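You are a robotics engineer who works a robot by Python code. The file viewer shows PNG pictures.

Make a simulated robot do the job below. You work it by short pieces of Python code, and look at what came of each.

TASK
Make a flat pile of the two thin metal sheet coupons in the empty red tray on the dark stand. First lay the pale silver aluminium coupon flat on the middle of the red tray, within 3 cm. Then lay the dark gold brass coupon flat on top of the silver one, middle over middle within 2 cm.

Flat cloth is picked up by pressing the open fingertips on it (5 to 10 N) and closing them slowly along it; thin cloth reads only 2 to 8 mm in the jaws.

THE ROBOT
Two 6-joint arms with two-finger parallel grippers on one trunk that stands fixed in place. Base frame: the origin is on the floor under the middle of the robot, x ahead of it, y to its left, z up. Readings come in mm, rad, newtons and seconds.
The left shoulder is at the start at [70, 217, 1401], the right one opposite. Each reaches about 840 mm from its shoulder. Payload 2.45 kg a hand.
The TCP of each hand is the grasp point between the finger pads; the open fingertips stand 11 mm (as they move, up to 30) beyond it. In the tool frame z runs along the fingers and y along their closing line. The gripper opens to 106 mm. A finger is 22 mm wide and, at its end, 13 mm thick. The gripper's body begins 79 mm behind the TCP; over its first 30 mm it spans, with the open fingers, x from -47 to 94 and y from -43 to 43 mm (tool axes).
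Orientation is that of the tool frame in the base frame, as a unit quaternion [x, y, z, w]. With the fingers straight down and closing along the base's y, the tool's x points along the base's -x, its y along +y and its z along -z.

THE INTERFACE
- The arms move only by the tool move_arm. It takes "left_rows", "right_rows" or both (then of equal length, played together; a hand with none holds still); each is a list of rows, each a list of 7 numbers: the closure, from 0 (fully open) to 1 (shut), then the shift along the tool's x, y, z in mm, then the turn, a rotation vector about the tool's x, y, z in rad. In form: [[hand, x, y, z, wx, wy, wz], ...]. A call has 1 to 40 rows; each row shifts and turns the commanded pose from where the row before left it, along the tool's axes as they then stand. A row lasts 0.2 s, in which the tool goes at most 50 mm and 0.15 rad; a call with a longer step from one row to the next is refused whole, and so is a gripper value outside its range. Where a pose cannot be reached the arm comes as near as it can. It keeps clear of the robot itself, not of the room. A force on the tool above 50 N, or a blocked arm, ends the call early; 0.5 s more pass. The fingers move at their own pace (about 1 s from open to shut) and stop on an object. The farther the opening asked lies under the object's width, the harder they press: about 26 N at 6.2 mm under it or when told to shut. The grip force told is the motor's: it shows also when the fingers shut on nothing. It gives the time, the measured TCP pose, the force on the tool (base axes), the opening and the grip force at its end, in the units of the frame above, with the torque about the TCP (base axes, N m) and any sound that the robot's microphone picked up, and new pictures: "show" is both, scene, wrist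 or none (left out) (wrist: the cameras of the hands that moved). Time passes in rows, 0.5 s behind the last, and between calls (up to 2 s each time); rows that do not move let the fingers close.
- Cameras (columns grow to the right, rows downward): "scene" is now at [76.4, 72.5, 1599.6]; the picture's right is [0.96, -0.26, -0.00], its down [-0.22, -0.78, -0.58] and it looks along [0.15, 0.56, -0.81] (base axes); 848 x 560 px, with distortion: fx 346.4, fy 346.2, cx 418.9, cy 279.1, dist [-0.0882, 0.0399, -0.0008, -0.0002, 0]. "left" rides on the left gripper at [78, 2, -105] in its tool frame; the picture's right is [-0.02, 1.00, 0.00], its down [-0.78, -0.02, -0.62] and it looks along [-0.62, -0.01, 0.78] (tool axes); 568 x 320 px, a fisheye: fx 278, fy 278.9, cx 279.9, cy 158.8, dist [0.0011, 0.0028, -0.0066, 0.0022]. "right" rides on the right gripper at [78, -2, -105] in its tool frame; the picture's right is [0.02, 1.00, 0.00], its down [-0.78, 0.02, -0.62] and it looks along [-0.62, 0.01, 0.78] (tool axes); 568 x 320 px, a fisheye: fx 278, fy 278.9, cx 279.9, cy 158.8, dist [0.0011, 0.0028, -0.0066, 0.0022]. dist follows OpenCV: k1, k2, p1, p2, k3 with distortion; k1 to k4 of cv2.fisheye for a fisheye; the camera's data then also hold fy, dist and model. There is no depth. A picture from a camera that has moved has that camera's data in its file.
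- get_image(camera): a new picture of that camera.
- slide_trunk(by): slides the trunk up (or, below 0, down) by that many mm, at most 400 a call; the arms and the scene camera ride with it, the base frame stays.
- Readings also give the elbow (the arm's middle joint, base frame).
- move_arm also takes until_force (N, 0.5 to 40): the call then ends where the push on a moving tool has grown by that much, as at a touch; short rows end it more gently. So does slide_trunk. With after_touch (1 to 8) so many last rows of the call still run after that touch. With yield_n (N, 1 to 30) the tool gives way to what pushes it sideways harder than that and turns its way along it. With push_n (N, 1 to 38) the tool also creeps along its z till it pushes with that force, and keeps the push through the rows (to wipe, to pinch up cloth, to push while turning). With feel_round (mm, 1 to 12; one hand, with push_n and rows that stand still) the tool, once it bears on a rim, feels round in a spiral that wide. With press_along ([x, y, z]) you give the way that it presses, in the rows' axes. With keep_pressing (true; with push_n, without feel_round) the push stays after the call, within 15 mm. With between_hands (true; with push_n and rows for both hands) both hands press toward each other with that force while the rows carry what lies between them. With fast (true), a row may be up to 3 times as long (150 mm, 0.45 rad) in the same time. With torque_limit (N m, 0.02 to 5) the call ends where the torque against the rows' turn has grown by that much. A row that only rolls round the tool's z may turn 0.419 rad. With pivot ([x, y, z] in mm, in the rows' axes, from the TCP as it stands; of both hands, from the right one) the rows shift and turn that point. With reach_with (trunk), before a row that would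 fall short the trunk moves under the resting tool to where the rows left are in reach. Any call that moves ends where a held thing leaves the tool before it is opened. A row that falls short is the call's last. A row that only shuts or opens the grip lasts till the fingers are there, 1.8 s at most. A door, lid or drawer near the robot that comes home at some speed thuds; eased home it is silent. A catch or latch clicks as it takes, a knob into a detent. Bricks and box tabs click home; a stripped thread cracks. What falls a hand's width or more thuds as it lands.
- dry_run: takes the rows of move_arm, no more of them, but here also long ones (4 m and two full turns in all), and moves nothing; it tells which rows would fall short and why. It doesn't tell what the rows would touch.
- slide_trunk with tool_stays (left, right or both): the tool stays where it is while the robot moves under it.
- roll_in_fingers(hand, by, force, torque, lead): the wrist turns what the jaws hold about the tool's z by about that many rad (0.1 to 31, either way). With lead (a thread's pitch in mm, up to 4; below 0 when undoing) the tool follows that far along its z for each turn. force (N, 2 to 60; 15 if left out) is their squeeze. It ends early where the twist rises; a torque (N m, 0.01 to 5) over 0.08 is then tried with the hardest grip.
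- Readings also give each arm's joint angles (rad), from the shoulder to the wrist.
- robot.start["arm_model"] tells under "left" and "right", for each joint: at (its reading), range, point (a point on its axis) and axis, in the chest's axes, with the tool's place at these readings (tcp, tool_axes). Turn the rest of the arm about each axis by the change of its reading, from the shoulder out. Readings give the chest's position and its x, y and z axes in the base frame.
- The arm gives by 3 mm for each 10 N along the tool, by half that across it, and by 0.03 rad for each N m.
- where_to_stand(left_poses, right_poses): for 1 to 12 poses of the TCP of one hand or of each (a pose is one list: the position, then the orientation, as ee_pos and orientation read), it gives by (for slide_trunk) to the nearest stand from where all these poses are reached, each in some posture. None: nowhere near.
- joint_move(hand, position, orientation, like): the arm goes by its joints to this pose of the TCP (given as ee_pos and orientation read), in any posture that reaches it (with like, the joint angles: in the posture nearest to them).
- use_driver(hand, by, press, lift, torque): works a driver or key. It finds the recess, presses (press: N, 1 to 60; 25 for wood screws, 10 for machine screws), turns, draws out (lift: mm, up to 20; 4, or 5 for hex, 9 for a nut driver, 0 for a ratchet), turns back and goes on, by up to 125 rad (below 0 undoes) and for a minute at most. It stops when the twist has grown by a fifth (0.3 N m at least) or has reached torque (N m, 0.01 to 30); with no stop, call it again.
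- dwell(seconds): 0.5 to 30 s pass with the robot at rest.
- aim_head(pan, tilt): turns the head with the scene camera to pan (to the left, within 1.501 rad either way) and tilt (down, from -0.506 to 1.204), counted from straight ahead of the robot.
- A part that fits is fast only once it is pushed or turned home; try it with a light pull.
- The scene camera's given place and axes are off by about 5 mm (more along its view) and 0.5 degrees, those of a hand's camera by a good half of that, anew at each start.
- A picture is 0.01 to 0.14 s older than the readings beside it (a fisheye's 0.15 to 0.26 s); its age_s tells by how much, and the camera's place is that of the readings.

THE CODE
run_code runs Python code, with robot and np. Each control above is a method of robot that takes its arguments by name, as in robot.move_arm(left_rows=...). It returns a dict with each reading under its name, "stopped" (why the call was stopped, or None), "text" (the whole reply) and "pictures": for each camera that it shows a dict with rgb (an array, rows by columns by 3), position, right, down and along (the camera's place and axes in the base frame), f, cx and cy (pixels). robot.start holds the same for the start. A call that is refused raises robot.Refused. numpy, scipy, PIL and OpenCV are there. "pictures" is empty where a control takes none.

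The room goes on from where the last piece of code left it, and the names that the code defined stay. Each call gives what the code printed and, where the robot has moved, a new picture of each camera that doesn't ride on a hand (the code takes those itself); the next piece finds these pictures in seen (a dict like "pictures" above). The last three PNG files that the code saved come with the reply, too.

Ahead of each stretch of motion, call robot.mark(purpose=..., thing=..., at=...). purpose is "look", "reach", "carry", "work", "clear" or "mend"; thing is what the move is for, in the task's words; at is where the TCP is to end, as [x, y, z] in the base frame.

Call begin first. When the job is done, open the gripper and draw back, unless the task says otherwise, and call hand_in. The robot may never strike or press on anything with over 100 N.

Request:
begin()

```text
The code runs in /workdir/runs/start0.
clock: 0.0
left_ee_pos: [642.5, 216.6, 1091.0]
left_orientation: [0.0, 1.0, 0.0, -0.001]
left_wrist_force: [0.0, 0.4, -0.8]
left_wrist_torque: [0.01, -0.01, -0.02]
left_gripper_width: 106.1
left_gripper_force: 0.0
left_joint angles: [0.895, 0.0, 0.0, 0.993, 0.0, -1.885, 0.0]
left_elbow: [321.3, 216.7, 1238.3]
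right_ee_pos: [641.5, -217.6, 1023.9]
right_orientation: [0.0, 1.0, 0.0, -0.001]
right_wrist_force: [-0.1, -0.6, -0.8]
right_wrist_torque: [0.01, 0.02, -0.01]
right_gripper_width: 106.0
right_gripper_force: 0.0
right_joint angles: [0.85, 0.0, 0.0, 0.871, 0.0, -1.717, 0.0]
right_elbow: [311.7, -218.3, 1224.7]
trunk travel left (down, up): [-873.0, 67.0]
chest position: [6.1, 0.4, 1400.8]
chest axes: [[1.0, 0.0, -0.0042], [0.0, 1.0, 0.0], [0.0042, 0.0, 1.0]]
head pan, tilt: [1.304, 0.946]
at 0 s; pictures: scene
```

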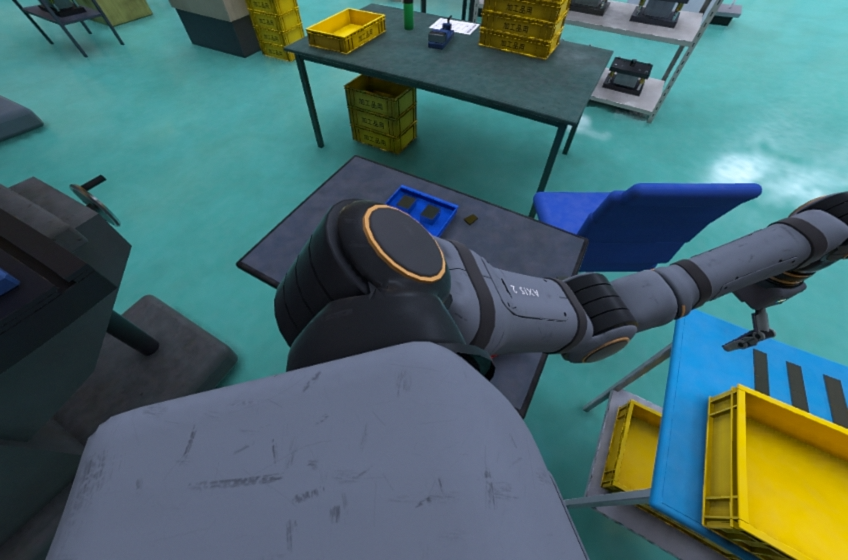

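```python
from PIL import Image
import cv2, json
print(robot.start.keys())
print(robot.start['arm_model'])
def save(p,name,scale=1):
    im=Image.fromarray(p['rgb'])
    if scale!=1: im=im.resize((int(im.width*scale),int(im.height*scale)),Image.LANCZOS)
    im.save(name)
for c in ['scene','left','right']:
    r=robot.get_image(camera=c)
    p=r['pictures'][c]
    print({k:v for k,v in p.items() if k!='rgb'})
    save(p,c+'.png',2)
```

```text
dict_keys(['stopped', 'text', 'clock', 'left_ee_pos', 'left_orientation', 'left_wrist_force', 'left_wrist_torque', 'left_gripper_width', 'left_gripper_force', 'left_joint angles', 'left_elbow', 'right_ee_pos', 'right_orientation', 'right_wrist_force', 'right_wrist_torque', 'right_gripper_width', 'right_gripper_force', 'right_joint angles', 'right_elbow', 'trunk travel left (down, up)', 'chest position', 'chest axes', 'head pan, tilt', 'pictures', 'arm_model'])
{'left': {'at': [0.89466, -0.00035, 0.0, 0.99379, -0.0007, -1.8853, -0.0007], 'range': [[-1.15192, 2.96706], [-0.40143, 2.56563], [0.0, 0.0], [0.03491, 2.51327], [-2.86234, 2.86234], [-2.00713, 0.95993], [-3.00197, 3.00197]], 'point': [[64.2, 147.6, 0.7], [64.2, 216.6, 0.7], [134.0, 216.6, -54.9], [315.5, 216.5, -161.4], [422.7, 216.5, -156.9], [630.7, 216.4, -87.5], [631.1, 216.5, -142.5]], 'axis': [[0.0, -1.0, 0.0], [0.6226, 0.0, 0.7825], [0.0, 0.0, 0.0], [-0.0003, -1.0, 0.0002], [-0.9487, 0.0002, -0.3161], [-0.0001, -1.0, -0.0005], [-0.0071, -0.0005, 1.0]], 'slides': [False, False, False, False, False, False, False], 'tcp': [632.2, 216.6, -304.5], 'tool_axes': [[-1.0, 0.0008, -0.0071], [0.0008, 1.0, 0.0005], [0.0071, 0.0005, -1.0]]}, 'right': {'at': [0.85015, 0.0, 0.0, 0.87127, 0.0, -1.71828, 0.0], 'range': [[-1.15192, 2.96706], [-0.40143, 2.56563], [0.0, 0.0], [0.03491, 2.51327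], [-2.86234, 2.86234], [-2.00713, 0.95993], [-3.00197, 3.00197]], 'point': [[64.2, -147.7, 0.7], [64.2, -216.7, 0.7], [131.5, -216.7, -57.9], [308.0, -216.7, -172.4], [414.5, -216.7, -185.8], [631.1, -216.7, -152.0], [631.5, -216.7, -207.0]], 'axis': [[0.0, -1.0, 0.0], [-0.6568, 0.0, -0.7541], [0.0, 0.0, 0.0], [0.0, -1.0, 0.0], [0.988, 0.0, 0.1541], [0.0, -1.0, 0.0], [0.0073, 0.0, -1.0]], 'slides': [False, False, False, False, False, False, False], 'tcp': [632.7, -216.7, -369.0], 'tool_axes': [[-1.0, 0.0001, -0.0073], [0.0001, 1.0, 0.0], [0.0073, 0.0, -1.0]]}}
{'position': array([  76.4,   72.5, 1599.6]), 'right': array([ 0.9647, -0.2632, -0.004 ]), 'down': array([-0.2158, -0.7821, -0.5846]), 'along': array([ 0.1508,  0.5649, -0.8113]), 'f': 346.4, 'cx': 418.9, 'cy': 279.1, 'fy': 346.2, 'dist': array([-0.0882,  0.0399, -0.0008, -0.0002,  0.    ]), 'model': 'radial', 'age_s': 0.022}
{'position': array([ 563.9,  218.8, 1195.6]), 'right': array([ 2.080e-02,  9.998e-01, -1.000e-04]), 'down': array([ 0.7835, -0.0162,  0.6211]), 'along': array([ 0.6209, -0.013 , -0.7837]), 'f': 278.0, 'cx': 279.9, 'cy': 158.8, 'fy': 278.9, 'dist': array([ 0.0011,  0.0028, -0.0066,  0.0022]), 'model': 'fisheye', 'age_s': 0.189}
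{'position': array([ 563.8, -218.7, 1132.8]), 'right': array([-2.130e-02,  9.998e-01, -3.000e-04]), 'down': array([0.7835, 0.0169, 0.6211]), 'along': array([ 0.621 ,  0.013 , -0.7837]), 'f': 278.0, 'cx': 279.9, 'cy': 158.8, 'fy': 278.9, 'dist': array([ 0.0011,  0.0028, -0.0066,  0.0022]), 'model': 'fisheye', 'age_s': 0.204}
at 0 s; pictures: scene.png, left.png, right.png
```

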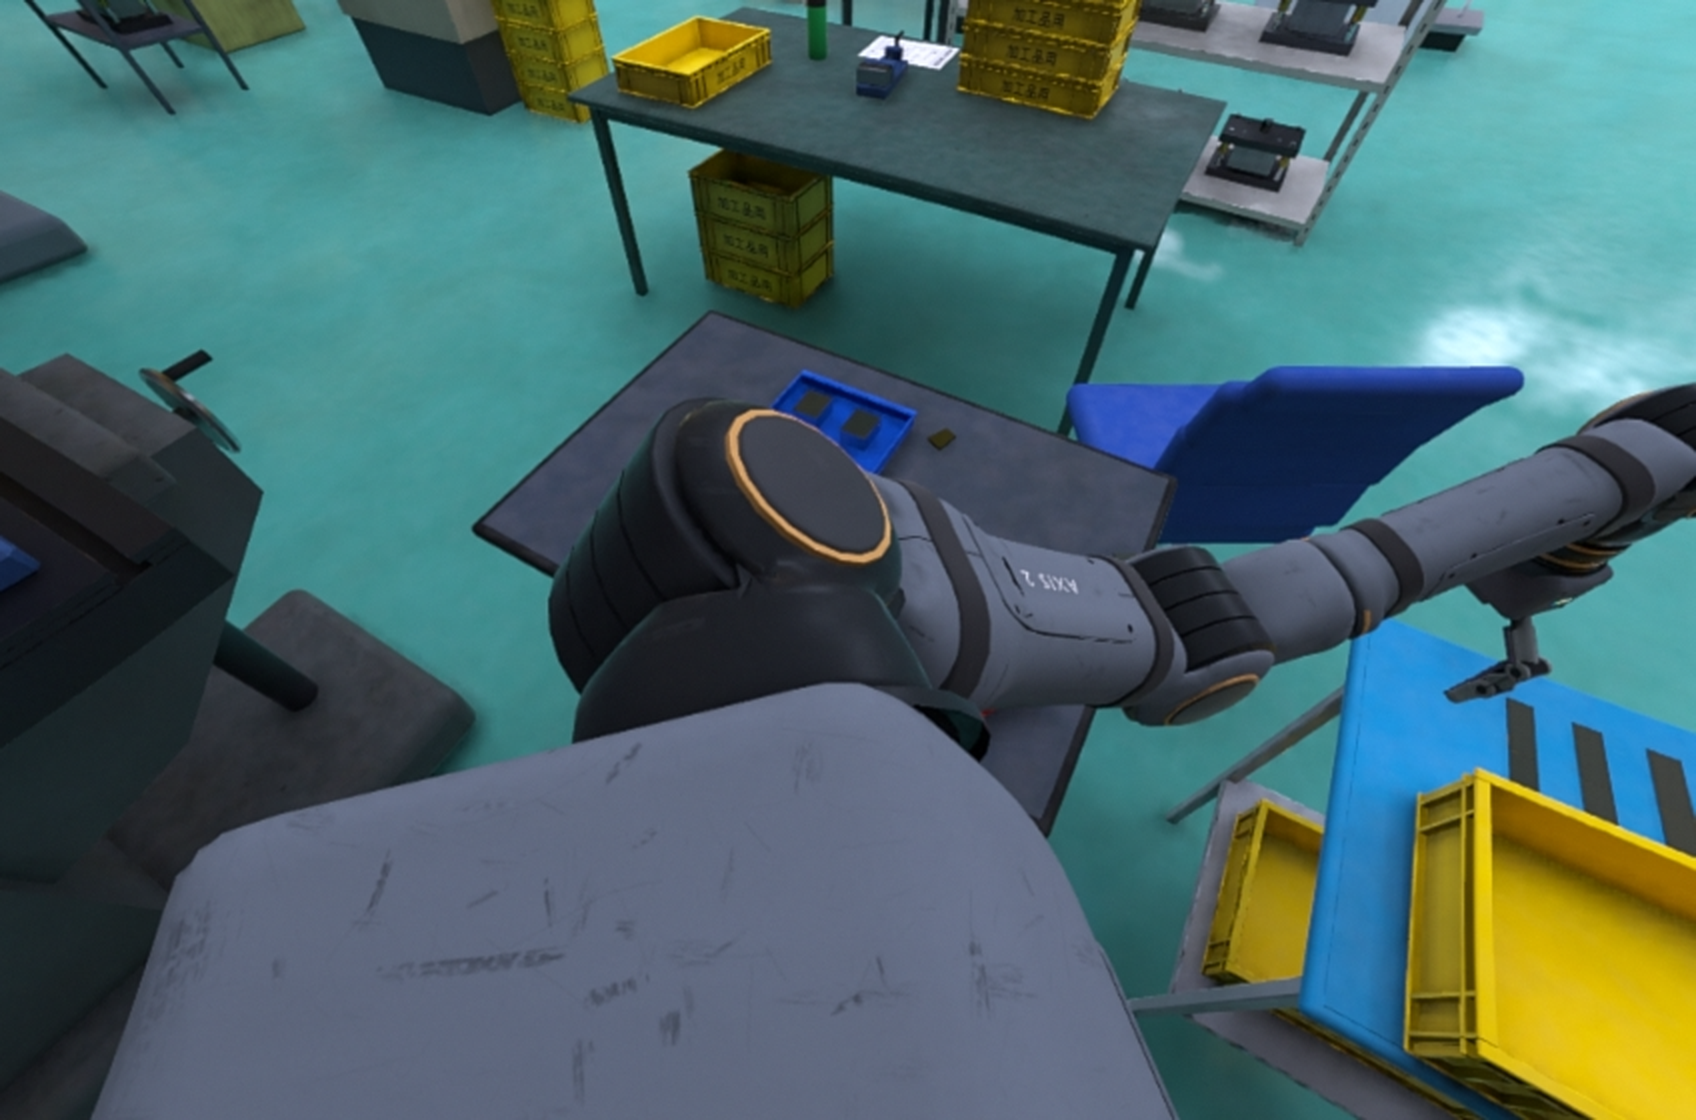

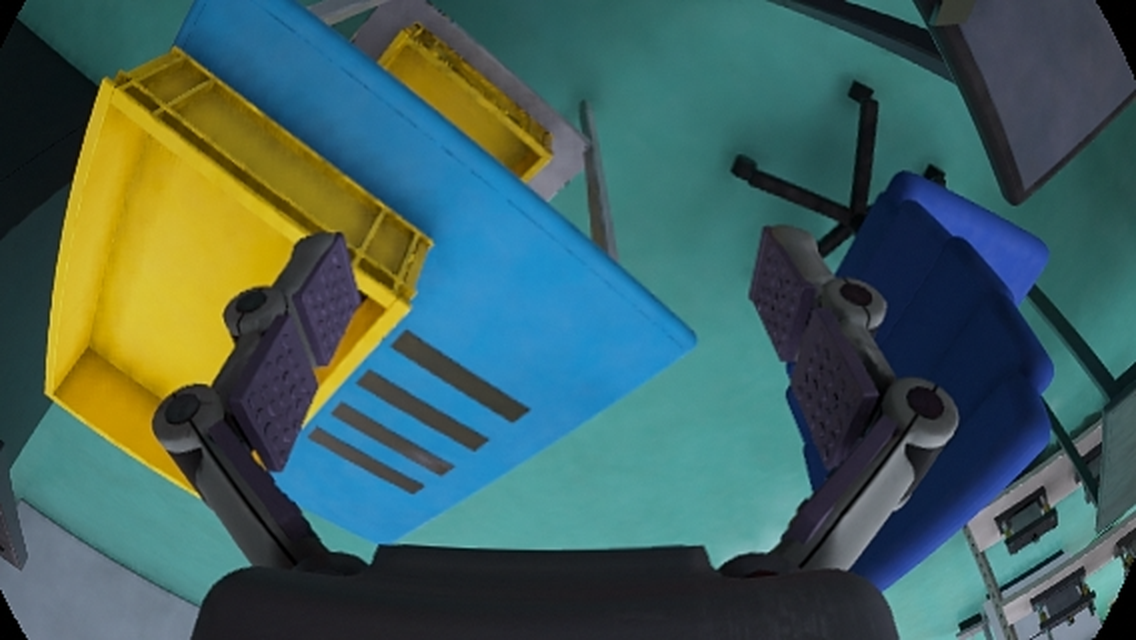

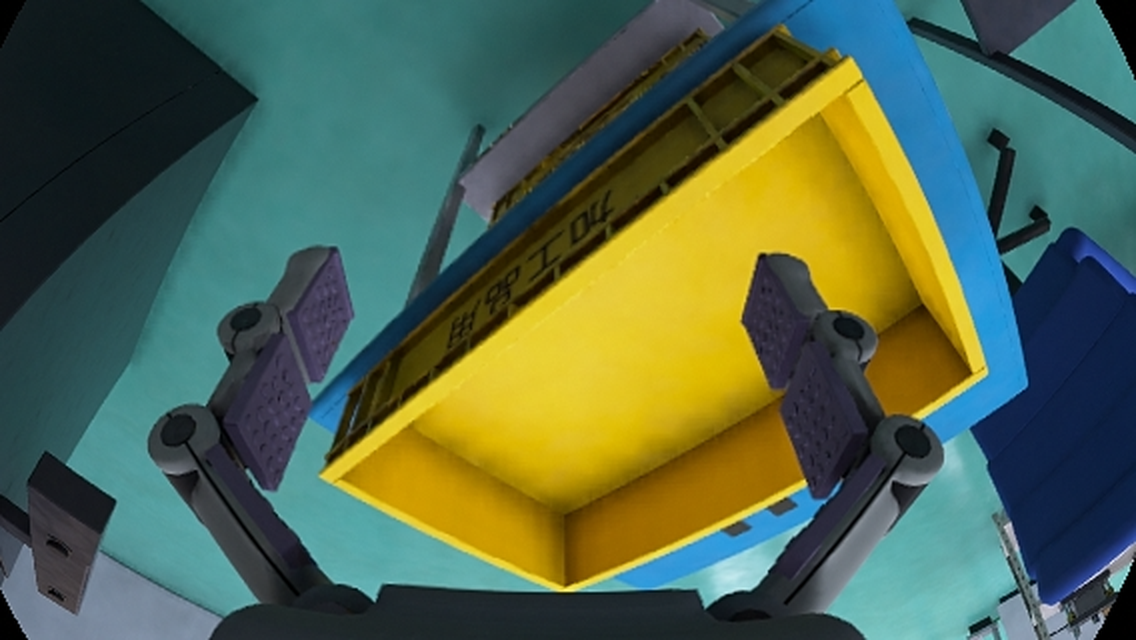

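```python
from scipy.spatial.transform import Rotation as Rot
S0=robot.get_image(camera='scene')['pictures']['scene']
L0=robot.get_image(camera='left')['pictures']['left']
R0=robot.get_image(camera='right')['pictures']['right']
def crop(p,box,name,scale=6,gamma=1):
    a=p['rgb'] if isinstance(p,dict) else p
    if gamma!=1: a=(255*(a/255.)**gamma).astype(np.uint8)
    im=Image.fromarray(a).crop(box)
    im=im.resize((im.width*scale,im.height*scale),Image.BICUBIC); im.save(name)
def ray(p,u,v):
    K=np.array([[p['f'],0,p['cx']],[0,p['fy'],p['cy']],[0,0,1.]])
    pt=np.array([[[u,v]]],float)
    if p['model']=='fisheye':
        x,y=cv2.fisheye.undistortPoints(pt,K,np.array(p['dist'],float))[0,0]
    else:
        x,y=cv2.undistortPointsIter(pt,K,np.array(p['dist'],float),None,None,(3,100,1e-9))[0,0]
    d=x*np.array(p['right'])+y*np.array(p['down'])+np.array(p['along'])
    return np.array(p['position'],float),d/np.linalg.norm(d)
def onz(p,u,v,z):
    o,d=ray(p,u,v); return o+d*(z-o[2])/d[2]
def proj(p,X):
    X=np.atleast_2d(np.array(X,float))-p['position']
    C=np.stack([X@p['right'],X@p['down'],X@p['along']],1)
    K=np.array([[p['f'],0,p['cx']],[0,p['fy'],p['cy']],[0,0,1.]])
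    if p['model']=='fisheye':
        return cv2.fisheye.projectPoints(C[None],np.zeros(3),np.zeros(3),K,np.array(p['dist'],float))[0][0]
    return cv2.projectPoints(C,np.zeros(3),np.zeros(3),K,np.array(p['dist'],float))[0][:,0]
def tri(obs):
    A=np.zeros((3,3));b=np.zeros(3);rs=[]
    for p,u,v in obs:
        o,d=ray(p,u,v);M=np.eye(3)-np.outer(d,d);A+=M;b+=M@o;rs.append((o,M))
    X=np.linalg.solve(A,b)
    return X,[float(np.linalg.norm(M@(X-o))) for o,M in rs]
crop(S0,(370,170,500,260),'a.png',10,0.7)
crop(S0,(440,300,600,440),'b.png',7,0.7)
crop(L0,(440,0,568,120),'c.png',8,0.7)
print(tri([(S0,588,239),(L0,508,102)]))
print(tri([(S0,523,417),(R0,496,27)]))
for z in (700,800,900):
    print(z,[onz(S0,u,v,z).round() for u,v in [(355,155),(588,239),(237,264),(523,417),(407,202),(430,213),(471,219),(493,356)]])
```

```text
(array([706.62066489, 576.87992268, 883.38868584]), [1.8117801297880805, 1.8117801297881462])
(array([524.23176634, 272.17830613, 537.92528528]), [84.99137143345946, 84.99137143345955])
700 [array([ 150., 1423.,  700.]), array([871., 708., 700.]), array([-334.,  923.,  700.]), array([384., 214., 700.]), array([ 296., 1062.,  700.]), array([363., 981., 700.]), array([500., 911., 700.]), array([373., 390., 700.])]
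800 [array([ 142., 1273.,  800.]), array([782., 638., 800.]), array([-289.,  829.,  800.]), array([350., 199., 800.]), array([271., 952., 800.]), array([331., 880., 800.]), array([453., 817., 800.]), array([340., 355., 800.])]
900 [array([ 134., 1122.,  900.]), array([694., 567., 900.]), array([-243.,  734.,  900.]), array([316., 183., 900.]), array([247., 842., 900.]), array([300., 779., 900.]), array([406., 724., 900.]), array([307., 319., 900.])]
at 0 s; pictures: a.png, b.png, c.png
```

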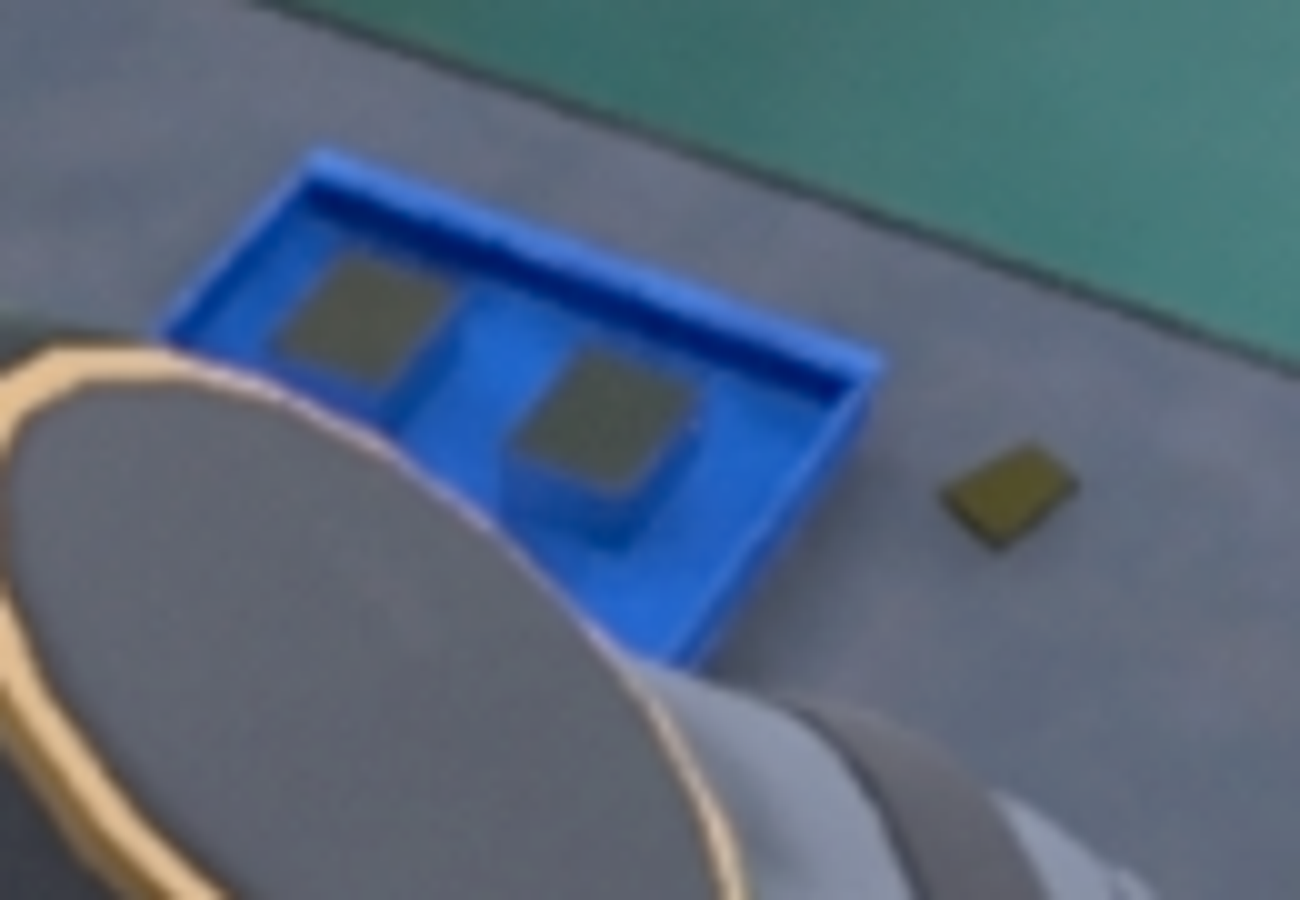

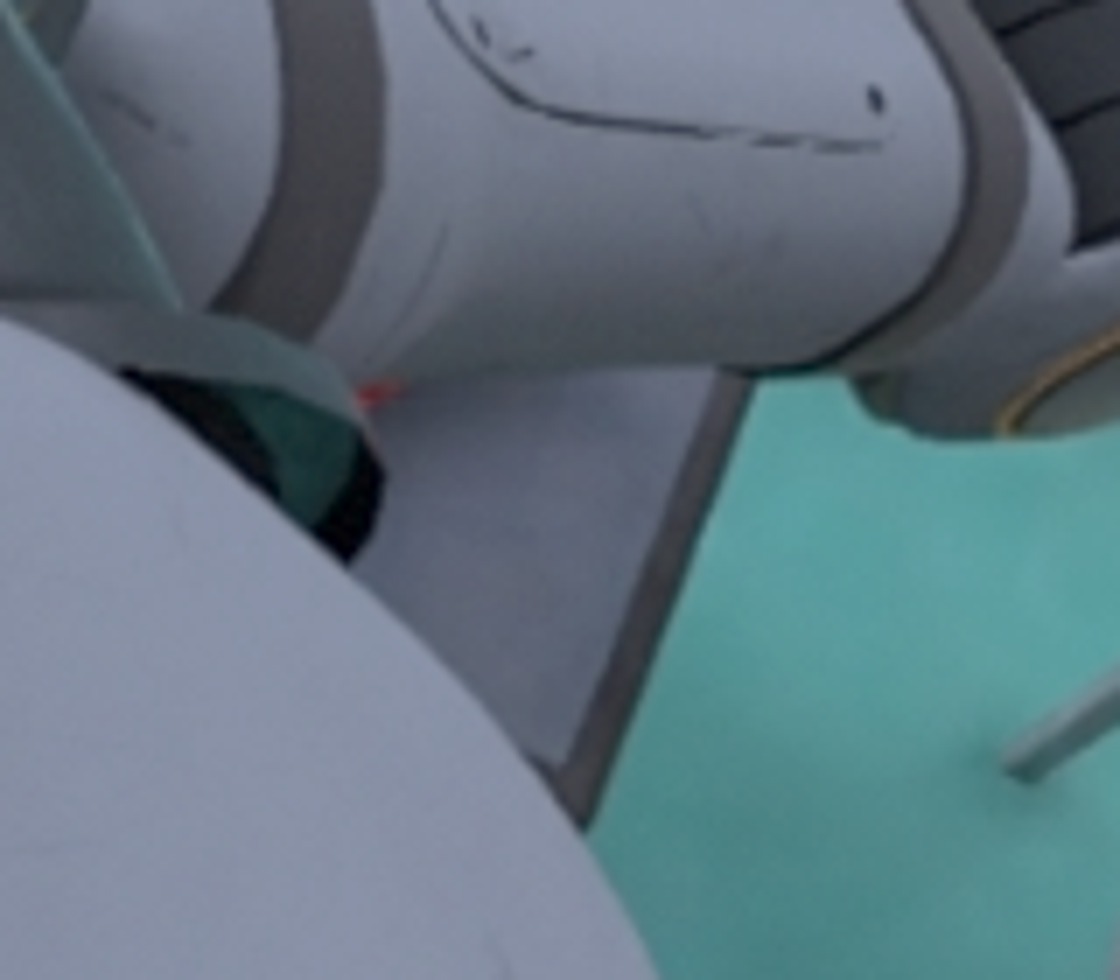

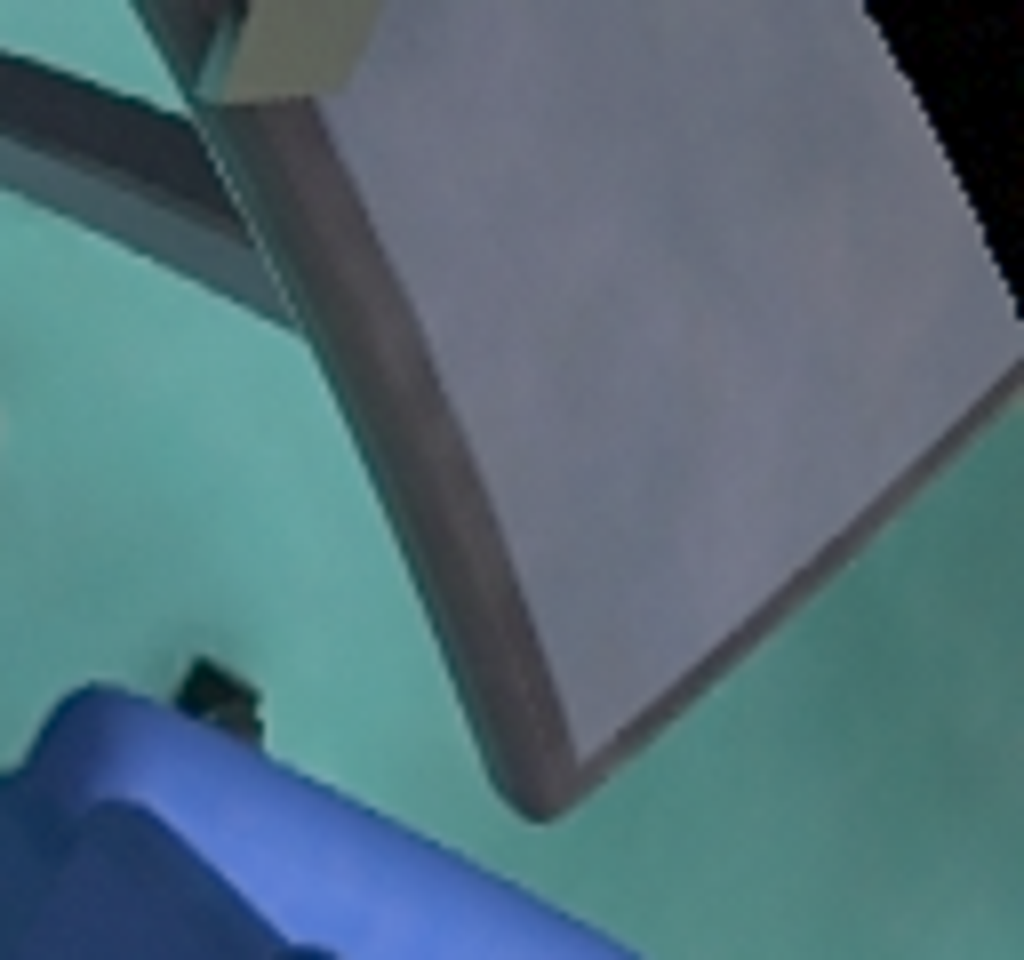

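```python
for z in (880,890,900):
    print(z,[onz(L0,u,v,z).round() for u,v in [(465,12.5),(468,12.5),(483,11.5),(488,0),(472,0),(512,95),(508,102),(480,13),(457,0)]])
X=onz(L0,478,3,890); print(X, proj(S0,X), proj(R0,X))
crop(L0,(445,0,505,40),'c.png',16,0.8)
crop(R0,(440,0,568,90),'b.png',8,0.8)
for z in (880,890,900): print(onz(R0,495,27,z),onz(S0,523,417,z),onz(S0,520,409,z))
print(tri([(S0,585,239),(L0,512,95)]))
crop(S0,(540,200,620,290),'a.png',12,0.7)
```

```text
880 [array([587., 449., 880.]), array([586., 453., 880.]), array([580., 478., 880.]), array([562., 484., 880.]), array([569., 457., 880.]), array([694., 582., 880.]), array([707., 578., 880.]), array([583., 474., 880.]), array([574., 433., 880.])]
890 [array([587., 441., 890.]), array([586., 446., 890.]), array([579., 470., 890.]), array([562., 475., 890.]), array([569., 449., 890.]), array([689., 571., 890.]), array([702., 567., 890.]), array([582., 466., 890.]), array([573., 426., 890.])]
900 [array([586., 434., 900.]), array([585., 439., 900.]), array([579., 462., 900.]), array([562., 467., 900.]), array([568., 442., 900.]), array([685., 559., 900.]), array([698., 556., 900.]), array([582., 457., 900.]), array([573., 420., 900.])]
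[570.12471344 459.5792136  890.        ] [[566.98436158 281.22592161]] [[628.97914483  89.39422755]]
[579.88786256  11.72081753 880.        ] [322.40756806 186.01229637 880.        ] [323.147252   202.48865133 880.        ]
[579.2514756   2.60607   890.       ] [318.98889702 184.43486034 890.        ] [319.71830186 200.68224984 890.        ]
[578.61508863  -6.50867753 900.        ] [315.57022598 182.85742432 900.        ] [316.28935172 198.87584835 900.        ]
(array([691.18131142, 573.37288079, 890.528935  ]), [2.484373801436369, 2.484373801436542])
at 0 s; pictures: c.png, b.png, a.png
```

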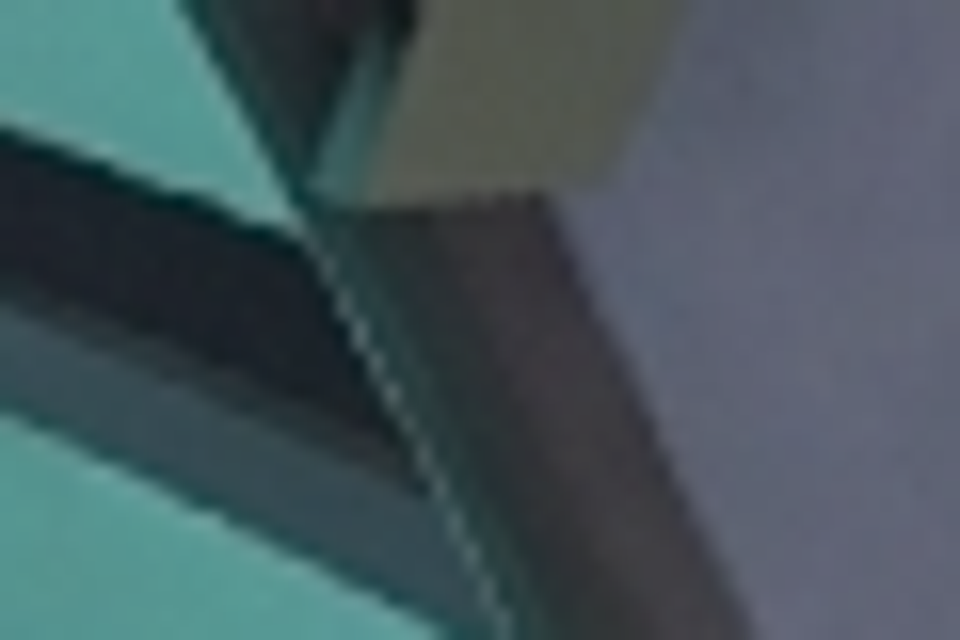

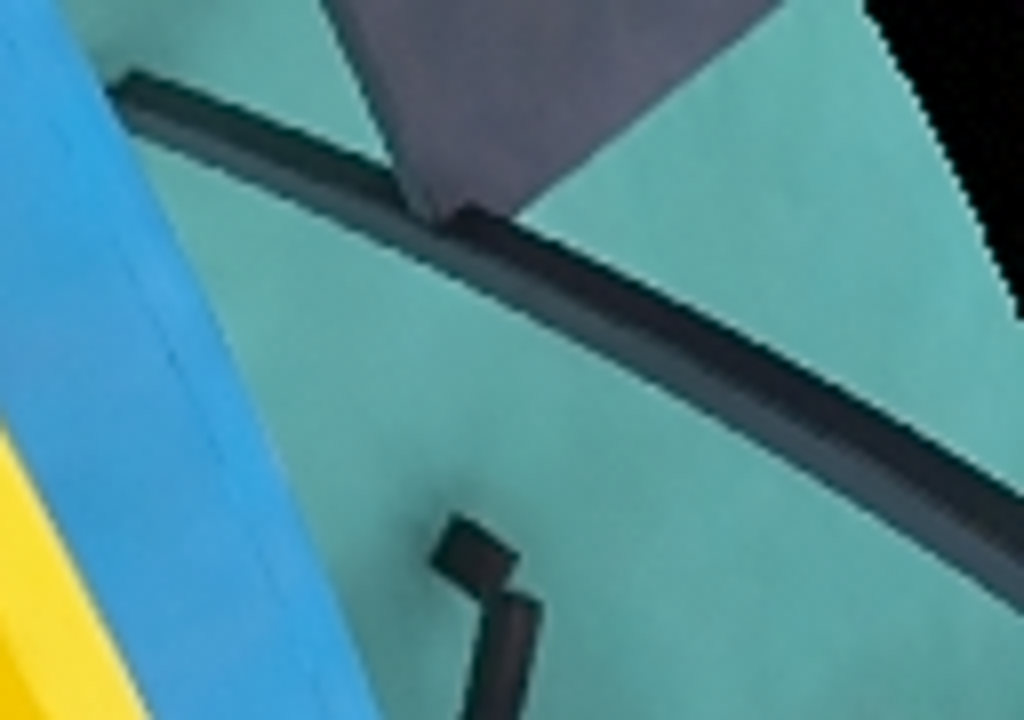

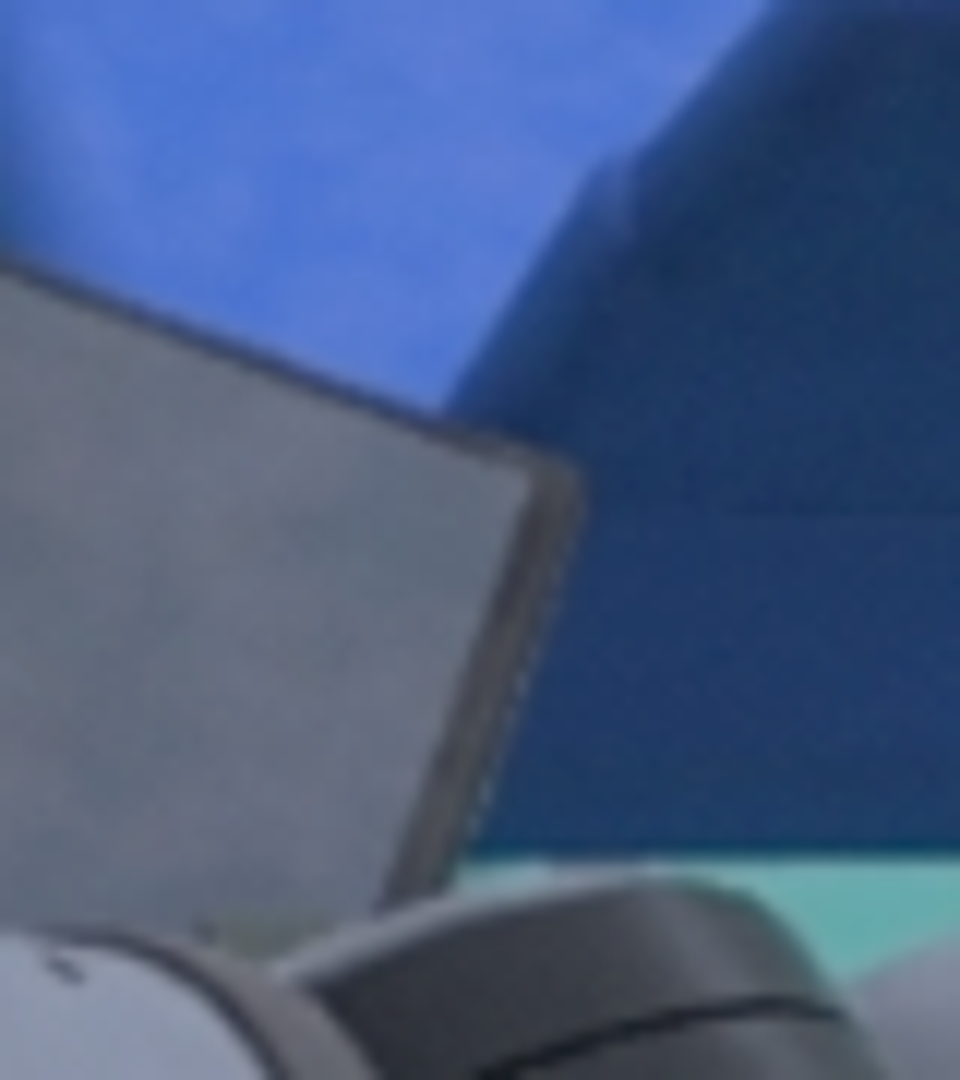

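```python
B=np.array([onz(S0,u-.5,v-.5,894) for u,v in [(464.3,219.2),(473,214),(477.8,218.2),(470,224)]])
print(B.round(1),B.mean(0))
for i in range(4):
    e=B[(i+1)%4]-B[i]; print(np.linalg.norm(e).round(1),np.degrees(np.arctan2(e[1],e[0])).round(1))
print([onz(S0,u,v,894).round() for u,v in [(558,277),(566,277)]])
def Rdown(yaw_deg):
    return Rot.from_euler('z',yaw_deg,degrees=True)*Rot.from_quat([0,1,0,0])
def clos(w): return float(np.clip(1-w/106.,0,1))
state=robot.start
def pose(r=None):
    r=r or state
    return np.array(r['left_ee_pos'],float),Rot.from_quat(r['left_orientation'])
def rows_from(p0,Ra,Ps,Rs,gs):
    rows=[];p=p0;R=Ra
    for P,Q,g in zip(Ps,Rs,gs):
        rows.append([float(g)]+list(map(float,R.inv().apply(P-p)))+list(map(float,(R.inv()*Q).as_rotvec())))
        p=P;R=Q
    return rows
def path(p0,Ra,ctrl,Rb,g0,g1,step=38,rstep=0.12,rwin=(0,1),gwin=(0,1),nmin=3):
    # Bezier curve through control points, eased at both ends
    from math import comb
    C=np.array([p0]+[np.array(c,float) for c in ctrl]);m=len(C)-1
    tt=np.linspace(0,1,400)
    cur=sum(comb(m,k)*(tt**k*(1-tt)**(m-k))[:,None]*C[k] for k in range(m+1))
    s=np.r_[0,np.cumsum(np.linalg.norm(np.diff(cur,axis=0),axis=1))];Ltot=max(s[-1],1e-6)
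    rv=(Ra.inv()*Rb).as_rotvec()
    for n in range(nmin,41):
        u=(np.arange(n)+.5)/n
        v=np.minimum(1,np.minimum(u,1-u)/0.25+0.05); f=np.cumsum(v)/v.sum()
        Ps=np.stack([np.interp(f*Ltot,s,cur[:,k]) for k in range(3)],1)
        fr=np.clip((f-rwin[0])/(rwin[1]-rwin[0]),0,1); fg=np.clip((f-gwin[0])/(gwin[1]-gwin[0]),0,1)
        rows=rows_from(p0,Ra,Ps,[Ra*Rot.from_rotvec(rv*x) for x in fr],g0+(g1-g0)*fg)
        a=np.array(rows)
        if np.linalg.norm(a[:,1:4],axis=1).max()<=step and np.linalg.norm(a[:,4:],axis=1).max()<=rstep: return rows
    raise Exception('too long')
p0,Ra=pose()
rows=path(p0,Ra,[(590,400,1080),(562,462,1000)],Rdown(-13),0,clos(55))
print(len(rows)); print(robot.dry_run(left_rows=rows)['text'])
for P,y in [((562,462,918),-13),((562,462,918),77),((300,450,925),-13),((300,450,925),30),((300,450,1020),-13),((300,450,1020),30),((410,735,918),30),((410,735,1000),30)]:
    print(P,y,robot.where_to_stand(left_poses=[list(P)+list(Rdown(y).as_quat())])['text'])
```

```text
[[388.8 736.5 894. ]
 [420.7 750.1 894. ]
 [428.  730.1 894. ]
 [398.  713.9 894. ]] [408.88629883 732.65813224 894.        ]
34.7 23.2
21.3 -70.0
34.1 -151.7
24.3 112.1
[array([551., 476., 894.]), array([572., 470., 894.])]
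10
every row is in reach
(562, 462, 918) -13 by: -200.0
(562, 462, 918) 77 by: -200.0
(300, 450, 925) -13 by: 0.0
(300, 450, 925) 30 by: 0.0
(300, 450, 1020) -13 by: -500.0
(300, 450, 1020) 30 by: -500.0
(410, 735, 918) 30 by: None
(410, 735, 1000) 30 by: None
at 0 s; pictures: scene
```

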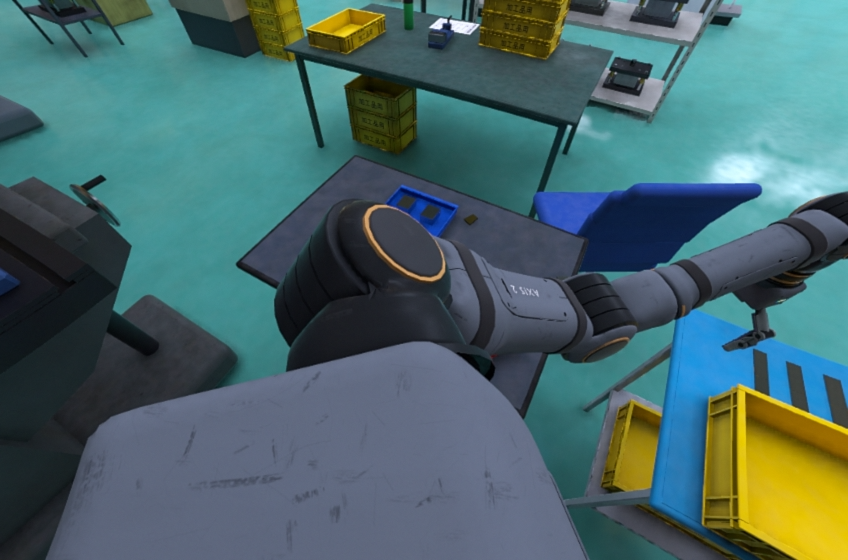

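```python
from scipy.optimize import least_squares
AM=robot.start['arm_model']
CP=np.array(robot.start['chest position']);CA=np.array(robot.start['chest axes']).T
def fk(q,dz=0,side='left',full=False):
    M=AM[side];R=np.eye(3);t=np.zeros(3);pts=[]
    for i in range(7):
        a=np.array(M['axis'][i]);p=np.array(M['point'][i])
        pts.append(R@p+t)
        if np.linalg.norm(a)<.5: continue
        Ri=Rot.from_rotvec(a/np.linalg.norm(a)*(q[i]-M['at'][i])).as_matrix()
        t=R@(p-Ri@p)+t;R=R@Ri
    P=CA@(R@np.array(M['tcp'])+t)+CP+[0,0,dz];T=CA@R@np.array(M['tool_axes']).T
    if full: return P,Rot.from_matrix(T),np.array([CA@x+CP+[0,0,dz] for x in pts])
    return P,Rot.from_matrix(T)
idx=[0,1,3,4,5,6]
def ik(P,R,dz=0,q0=None,side='left'):
    rg=np.array(AM[side]['range'])[idx]
    q0=np.array(q0 if q0 is not None else AM[side]['at'])
    def f(x):
        q=np.zeros(7);q[idx]=x;p,r=fk(q,dz,side)
        return np.r_[p-np.array(P),300*(r*R.inv()).as_rotvec()]
    s=least_squares(f,np.clip(q0[idx],rg[:,0]+1e-4,rg[:,1]-1e-4),bounds=(rg[:,0],rg[:,1]),max_nfev=60)
    q=np.zeros(7);q[idx]=s.x
    return q,np.linalg.norm(s.fun)
np.set_printoptions(suppress=True,precision=3,linewidth=160)
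print(fk(robot.start['left_joint angles'],full=True))
def Rlean(yaw,pitch,roll=0):
    # pitch>0: fingers point away (along heading yaw); roll>0: fingers point to the left of the heading
    return Rot.from_euler('z',yaw,degrees=True)*Rot.from_euler('y',-pitch,degrees=True)*Rot.from_euler('x',roll,degrees=True)*Rot.from_quat([0,1,0,0])
print(Rlean(0,20).apply([0,0,1]),Rlean(0,0,20).apply([0,0,1]))
for dz in (0,-50,-100,-150,-200):
    print('dz',dz)
    for name,tip,yaw,pit in [('Al',(565,462,891),-13,0),('Al',(565,462,891),-13,10),('Br',(409,733,891),25,10),('Br',(409,733,891),25,20),('Br',(409,733,891),25,30),('Br',(409,733,891),25,40),('Br',(409,733,891),115,30),('T',(300,450,895),-13,0),('T',(300,450,950),-13,0),('T',(300,450,950),25,20),('T',(300,450,900),25,20)]:
        R=Rlean(yaw,pit);P=np.array(tip)-R.apply([0,0,28])
        q,e=ik(P,R,dz)
        print('  ',name,tip,yaw,pit,'err %.1f'%e,q,fk(q,dz,full=True)[2][3].round())
```

```text
(array([ 637.077,  217.078, 1093.588]), Rotation.from_matrix(array([[-1.   ,  0.   ,  0.003],
                            [ 0.   ,  1.   ,  0.   ],
                            [-0.003,  0.   , -1.   ]])), array([[  70.303,  148.   , 1401.23 ],
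       [  70.303,  217.   , 1401.23 ],
       [ 139.888,  217.031, 1345.361],
       [ 320.978,  217.004, 1238.16 ],
       [ 428.198,  217.033, 1242.162],
       [ 636.521,  216.974, 1310.594],
       [ 636.681,  217.05 , 1255.593]]))
[ 0.342  0.    -0.94 ] [ 0.     0.342 -0.94 ]
dz 0
   Al (565, 462, 891) -13 0 err 0.0 [ 0.763  0.43   0.     0.556  0.313 -1.376 -0.596] [ 279.  341. 1226.]
   Al (565, 462, 891) -13 10 err 0.0 [ 0.517  0.507  0.     0.889  0.53  -1.326 -0.555] [ 225.  362. 1190.]
   Br (409, 733, 891) 25 10 err 15.3 [ 0.677  0.893  0.     0.191  0.807 -1.026 -0.568] [ 210.  449. 1274.]
   Br (409, 733, 891) 25 20 err 0.0 [ 0.325  0.942  0.     0.505  1.123 -0.917 -0.497] [ 154.  458. 1245.]
   Br (409, 733, 891) 25 30 err 0.0 [-0.018  1.006  0.     0.771  1.396 -0.67  -0.427] [  97.  468. 1242.]
   Br (409, 733, 891) 25 40 err 0.0 [-0.206  1.021  0.     0.874  1.662 -0.408 -0.55 ] [  67.  471. 1243.]
   Br (409, 733, 891) 115 30 err 11.9 [ 0.785  0.694  0.     0.191 -0.059 -1.039  1.515] [ 253.  407. 1260.]
   T (300, 450, 895) -13 0 err 0.0 [-0.783  1.471  0.     1.86   1.207 -0.855  0.158] [  70.  513. 1359.]
   T (300, 450, 950) -13 0 err 32.4 [-0.708  1.57   0.     1.895  1.311 -0.96   0.185] [  93.  515. 1382.]
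   T (300, 450, 950) 25 20 err 58.4 [-0.936  1.57   0.     2.105  0.479 -0.83   1.572] [  88.  515. 1377.]
   T (300, 450, 900) 25 20 err 23.0 [-1.048  1.57   0.     2.019  0.352 -0.653  1.664] [  85.  515. 1376.]
dz -50
   Al (565, 462, 891) -13 0 err 0.0 [ 0.69   0.471  0.     0.817  0.358 -1.565 -0.543] [ 262.  352. 1166.]
   Al (565, 462, 891) -13 10 err 0.0 [ 0.488  0.56   0.     1.067  0.571 -1.466 -0.489] [ 215.  375. 1142.]
   Br (409, 733, 891) 25 10 err 0.0 [ 0.653  0.95   0.     0.328  0.816 -1.172 -0.508] [ 199.  459. 1232.]
   Br (409, 733, 891) 25 20 err 0.0 [ 0.092  1.086  0.     0.801  1.251 -0.975 -0.298] [ 113.  480. 1216.]
   Br (409, 733, 891) 25 30 err 0.0 [-0.258  1.197  0.     0.993  1.528 -0.638 -0.238] [  71.  494. 1239.]
   Br (409, 733, 891) 25 40 err 0.0 [-0.494  1.255  0.     1.091  1.792 -0.306 -0.327] [  52.  500. 1256.]
   Br (409, 733, 891) 115 30 err 0.0 [ 0.648  0.751  0.     0.511  0.056 -1.276  1.49 ] [ 225.  420. 1196.]
   T (300, 450, 895) -13 0 err 29.7 [-0.722  1.57   0.     1.892  1.306 -0.942  0.186] [  92.  515. 1332.]
   T (300, 450, 950) -13 0 err 56.9 [-0.56   1.57   0.     1.924  1.369 -1.153  0.178] [  95.  515. 1335.]
   T (300, 450, 950) 25 20 err 87.8 [-0.784  1.57   0.     2.198  0.625 -1.039  1.486] [  91.  515. 1330.]
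   T (300, 450, 900) 25 20 err 58.4 [-0.936  1.57   0.     2.105  0.479 -0.83   1.572] [  88.  515. 1327.]
dz -100
   Al (565, 462, 891) -13 0 err 0.0 [ 0.685  0.507  0.     0.969  0.39  -1.71  -0.508] [ 258.  361. 1118.]
   Al (565, 462, 891) -13 10 err 0.0 [ 0.497  0.609  0.     1.191  0.611 -1.589 -0.437] [ 213.  387. 1101.]
   Br (409, 733, 891) 25 10 err 0.0 [ 0.422  1.063  0.     0.663  0.987 -1.308 -0.338] [ 157.  477. 1181.]
   Br (409, 733, 891) 25 20 err 0.0 [-0.092  1.258  0.     0.967  1.427 -0.975 -0.182] [  91.  500. 1207.]
   Br (409, 733, 891) 25 30 err 4.4 [-0.713  1.571  0.     1.111  2.111 -0.435 -0.282] [  93.  515. 1282.]
   Br (409, 733, 891) 25 40 err 16.4 [-0.846  1.571  0.     1.139  2.72  -0.182 -0.832] [  90.  515. 1279.]
   Br (409, 733, 891) 115 30 err 0.0 [ 0.537  0.831  0.     0.775  0.166 -1.462  1.495] [ 198.  437. 1144.]
   T (300, 450, 895) -13 0 err 54.7 [-0.575  1.57   0.     1.921  1.363 -1.133  0.178] [  95.  515. 1285.]
   T (300, 450, 950) -13 0 err 75.2 [-0.396  1.57   0.     1.949  1.431 -1.348  0.175] [  98.  515. 1290.]
   T (300, 450, 950) 25 20 err 110.3 [-0.589  1.57   0.     2.279  0.795 -1.254  1.407] [  95.  515. 1285.]
   T (300, 450, 900) 25 20 err 87.8 [-0.784  1.57   0.     2.198  0.625 -1.039  1.486] [  91.  515. 1280.]
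dz -150
   Al (565, 462, 891) -13 0 err 0.0 [ 0.716  0.537  0.     1.068  0.412 -1.836 -0.485] [ 260.  369. 1078.]
   Al (565, 462, 891) -13 10 err 0.0 [ 0.534  0.652  0.     1.277  0.648 -1.704 -0.397] [ 216.  398. 1063.]
   Br (409, 733, 891) 25 10 err 0.0 [ 0.347  1.165  0.     0.807  1.088 -1.39  -0.257] [ 138.  490. 1151.]
   Br (409, 733, 891) 25 20 err 2.5 [-0.457  1.571  0.     1.055  1.868 -0.835 -0.16 ] [  97.  515. 1238.]
   Br (409, 733, 891) 25 30 err 27.5 [-0.556  1.571  0.     1.048  2.026 -0.62  -0.268] [  95.  515. 1236.]
   Br (409, 733, 891) 25 40 err 45.2 [-0.703  1.571  0.     1.056  2.42  -0.355 -0.59 ] [  93.  515. 1232.]
   Br (409, 733, 891) 115 30 err 0.0 [ 0.51   0.902  0.     0.922  0.234 -1.595  1.489] [ 186.  451. 1105.]
   T (300, 450, 895) -13 0 err 73.6 [-0.413  1.57   0.     1.947  1.425 -1.329  0.175] [  97.  515. 1239.]
   T (300, 450, 950) -13 0 err 87.0 [-0.22   1.57   0.     1.967  1.5   -1.537  0.176] [  99.  515. 1245.]
   T (300, 450, 950) 25 20 err 125.4 [-0.359  1.569  0.     2.332  0.985 -1.457  1.332] [  98.  515. 1240.]
   T (300, 450, 900) 25 20 err 110.3 [-0.589  1.57   0.     2.279  0.795 -1.254  1.407] [  95.  515. 1235.]
dz -200
   Al (565, 462, 891) -13 0 err 0.0 [ 0.774  0.558  0.     1.127  0.42  -1.951 -0.474] [ 268.  374. 1041.]
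   Al (565, 462, 891) -13 10 err 0.0 [ 0.598  0.684  0.     1.331  0.673 -1.815 -0.369] [ 225.  405. 1027.]
   Br (409, 733, 891) 25 10 err 0.0 [ 0.336  1.252  0.     0.886  1.153 -1.469 -0.21 ] [ 129.  500. 1123.]
   Br (409, 733, 891) 25 20 err 15.2 [-0.285  1.571  0.     1.019  1.781 -1.01  -0.159] [  99.  515. 1193.]
   Br (409, 733, 891) 25 30 err 43.6 [-0.368  1.571  0.     0.995  1.915 -0.82  -0.25 ] [  98.  515. 1190.]
   Br (409, 733, 891) 25 40 err 66.7 [-0.508  1.571  0.     0.974  2.205 -0.578 -0.467] [  96.  515. 1187.]
   Br (409, 733, 891) 115 30 err 0.0 [ 0.53   0.963  0.     1.012  0.272 -1.706  1.469] [ 182.  461. 1069.]
   T (300, 450, 895) -13 0 err 86.1 [-0.238  1.57   0.     1.965  1.493 -1.518  0.176] [  99.  515. 1194.]
   T (300, 450, 950) -13 0 err 92.0 [-0.036  1.57   0.     1.975  1.572 -1.715  0.178] [ 100.  515. 1200.]
   T (300, 450, 950) 25 20 err 132.6 [-0.104  1.569  0.     2.348  1.186 -1.641  1.258] [ 100.  515. 1198.]
   T (300, 450, 900) 25 20 err 125.4 [-0.359  1.569  0.     2.332  0.985 -1.457  1.332] [  98.  515. 1190.]
at 0 s; pictures: none, as the robot has not moved
```

```python
def show(r):
    global state
    state=r
    for k in ['stopped','clock','left_ee_pos','left_orientation','left_wrist_force','left_wrist_torque','left_gripper_width','left_gripper_force','left_joint angles','chest position','right_ee_pos']:
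        print(k,r.get(k))
    for l in r['text'].split('\n'):
        if 'sound' in l.lower() or 'short' in l.lower() or 'heard' in l.lower(): print('>>',l)
p0,Ra=pose()
tgt=np.array([562,462,985.])
rows=path(p0,Ra,[(590,420,1085),tgt],Rdown(-13),0,clos(50),step=45)
print(len(rows),robot.dry_run(left_rows=rows)['text'])
robot.mark(purpose='reach',thing='silver aluminium coupon',at=[562,462,920])
r=robot.move_arm(left_rows=rows);show(r);print(r['text'])
L1=robot.get_image(camera='left')['pictures']['left'];S1=robot.get_image(camera='scene')['pictures']['scene']
save(L1,'left.png',2);crop(S1,(380,170,660,430),'a.png',5,0.8)
```

```text
9 every row is in reach
stopped None
clock 3.0
left_ee_pos [561.1, 464.1, 985.5]
left_orientation [0.114, 0.993, 0.0, 0.001]
left_wrist_force [-0.5, 0.1, 0.2]
left_wrist_torque [-0.01, 0.0, -0.01]
left_gripper_width 50.4
left_gripper_force 0.0
left_joint angles [0.634, 0.506, 0.0, 0.951, 0.403, -1.637, -0.515]
chest position [4.0, 1.3, 1399.7]
right_ee_pos [640.6, -214.2, 1026.4]
clock: 3.0
left_ee_pos: [561.1, 464.1, 985.5]
left_orientation: [0.114, 0.993, 0.0, 0.001]
left_wrist_force: [-0.5, 0.1, 0.2]
left_wrist_torque: [-0.01, 0.0, -0.01]
left_gripper_width: 50.4
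left_gripper_force: 0.0
left_joint angles: [0.634, 0.506, 0.0, 0.951, 0.403, -1.637, -0.515]
left_elbow: [249.7, 360.8, 1209.1]
right_ee_pos: [640.6, -214.2, 1026.4]
right_orientation: [0.0, 1.0, -0.001, -0.001]
right_wrist_force: [0.3, -0.9, -0.1]
right_wrist_torque: [0.0, -0.01, 0.01]
right_gripper_width: 106.0
right_gripper_force: 0.1
right_joint angles: [0.853, 0.0, 0.0, 0.864, 0.0, -1.717, 0.0]
right_elbow: [315.2, -216.8, 1226.8]
left joints allow a turn about the tool's z of: [2.443, -3.491]
trunk travel left (down, up): [-873.0, 67.0]
chest position: [4.0, 1.3, 1399.7]
chest axes: [[1.0, 0.0, -0.0037], [0.0, 1.0, -0.0009], [0.0037, 0.0009, 1.0]]
head pan, tilt: [1.304, 0.946]
at 3 s; pictures: scene, left.png, a.png
```

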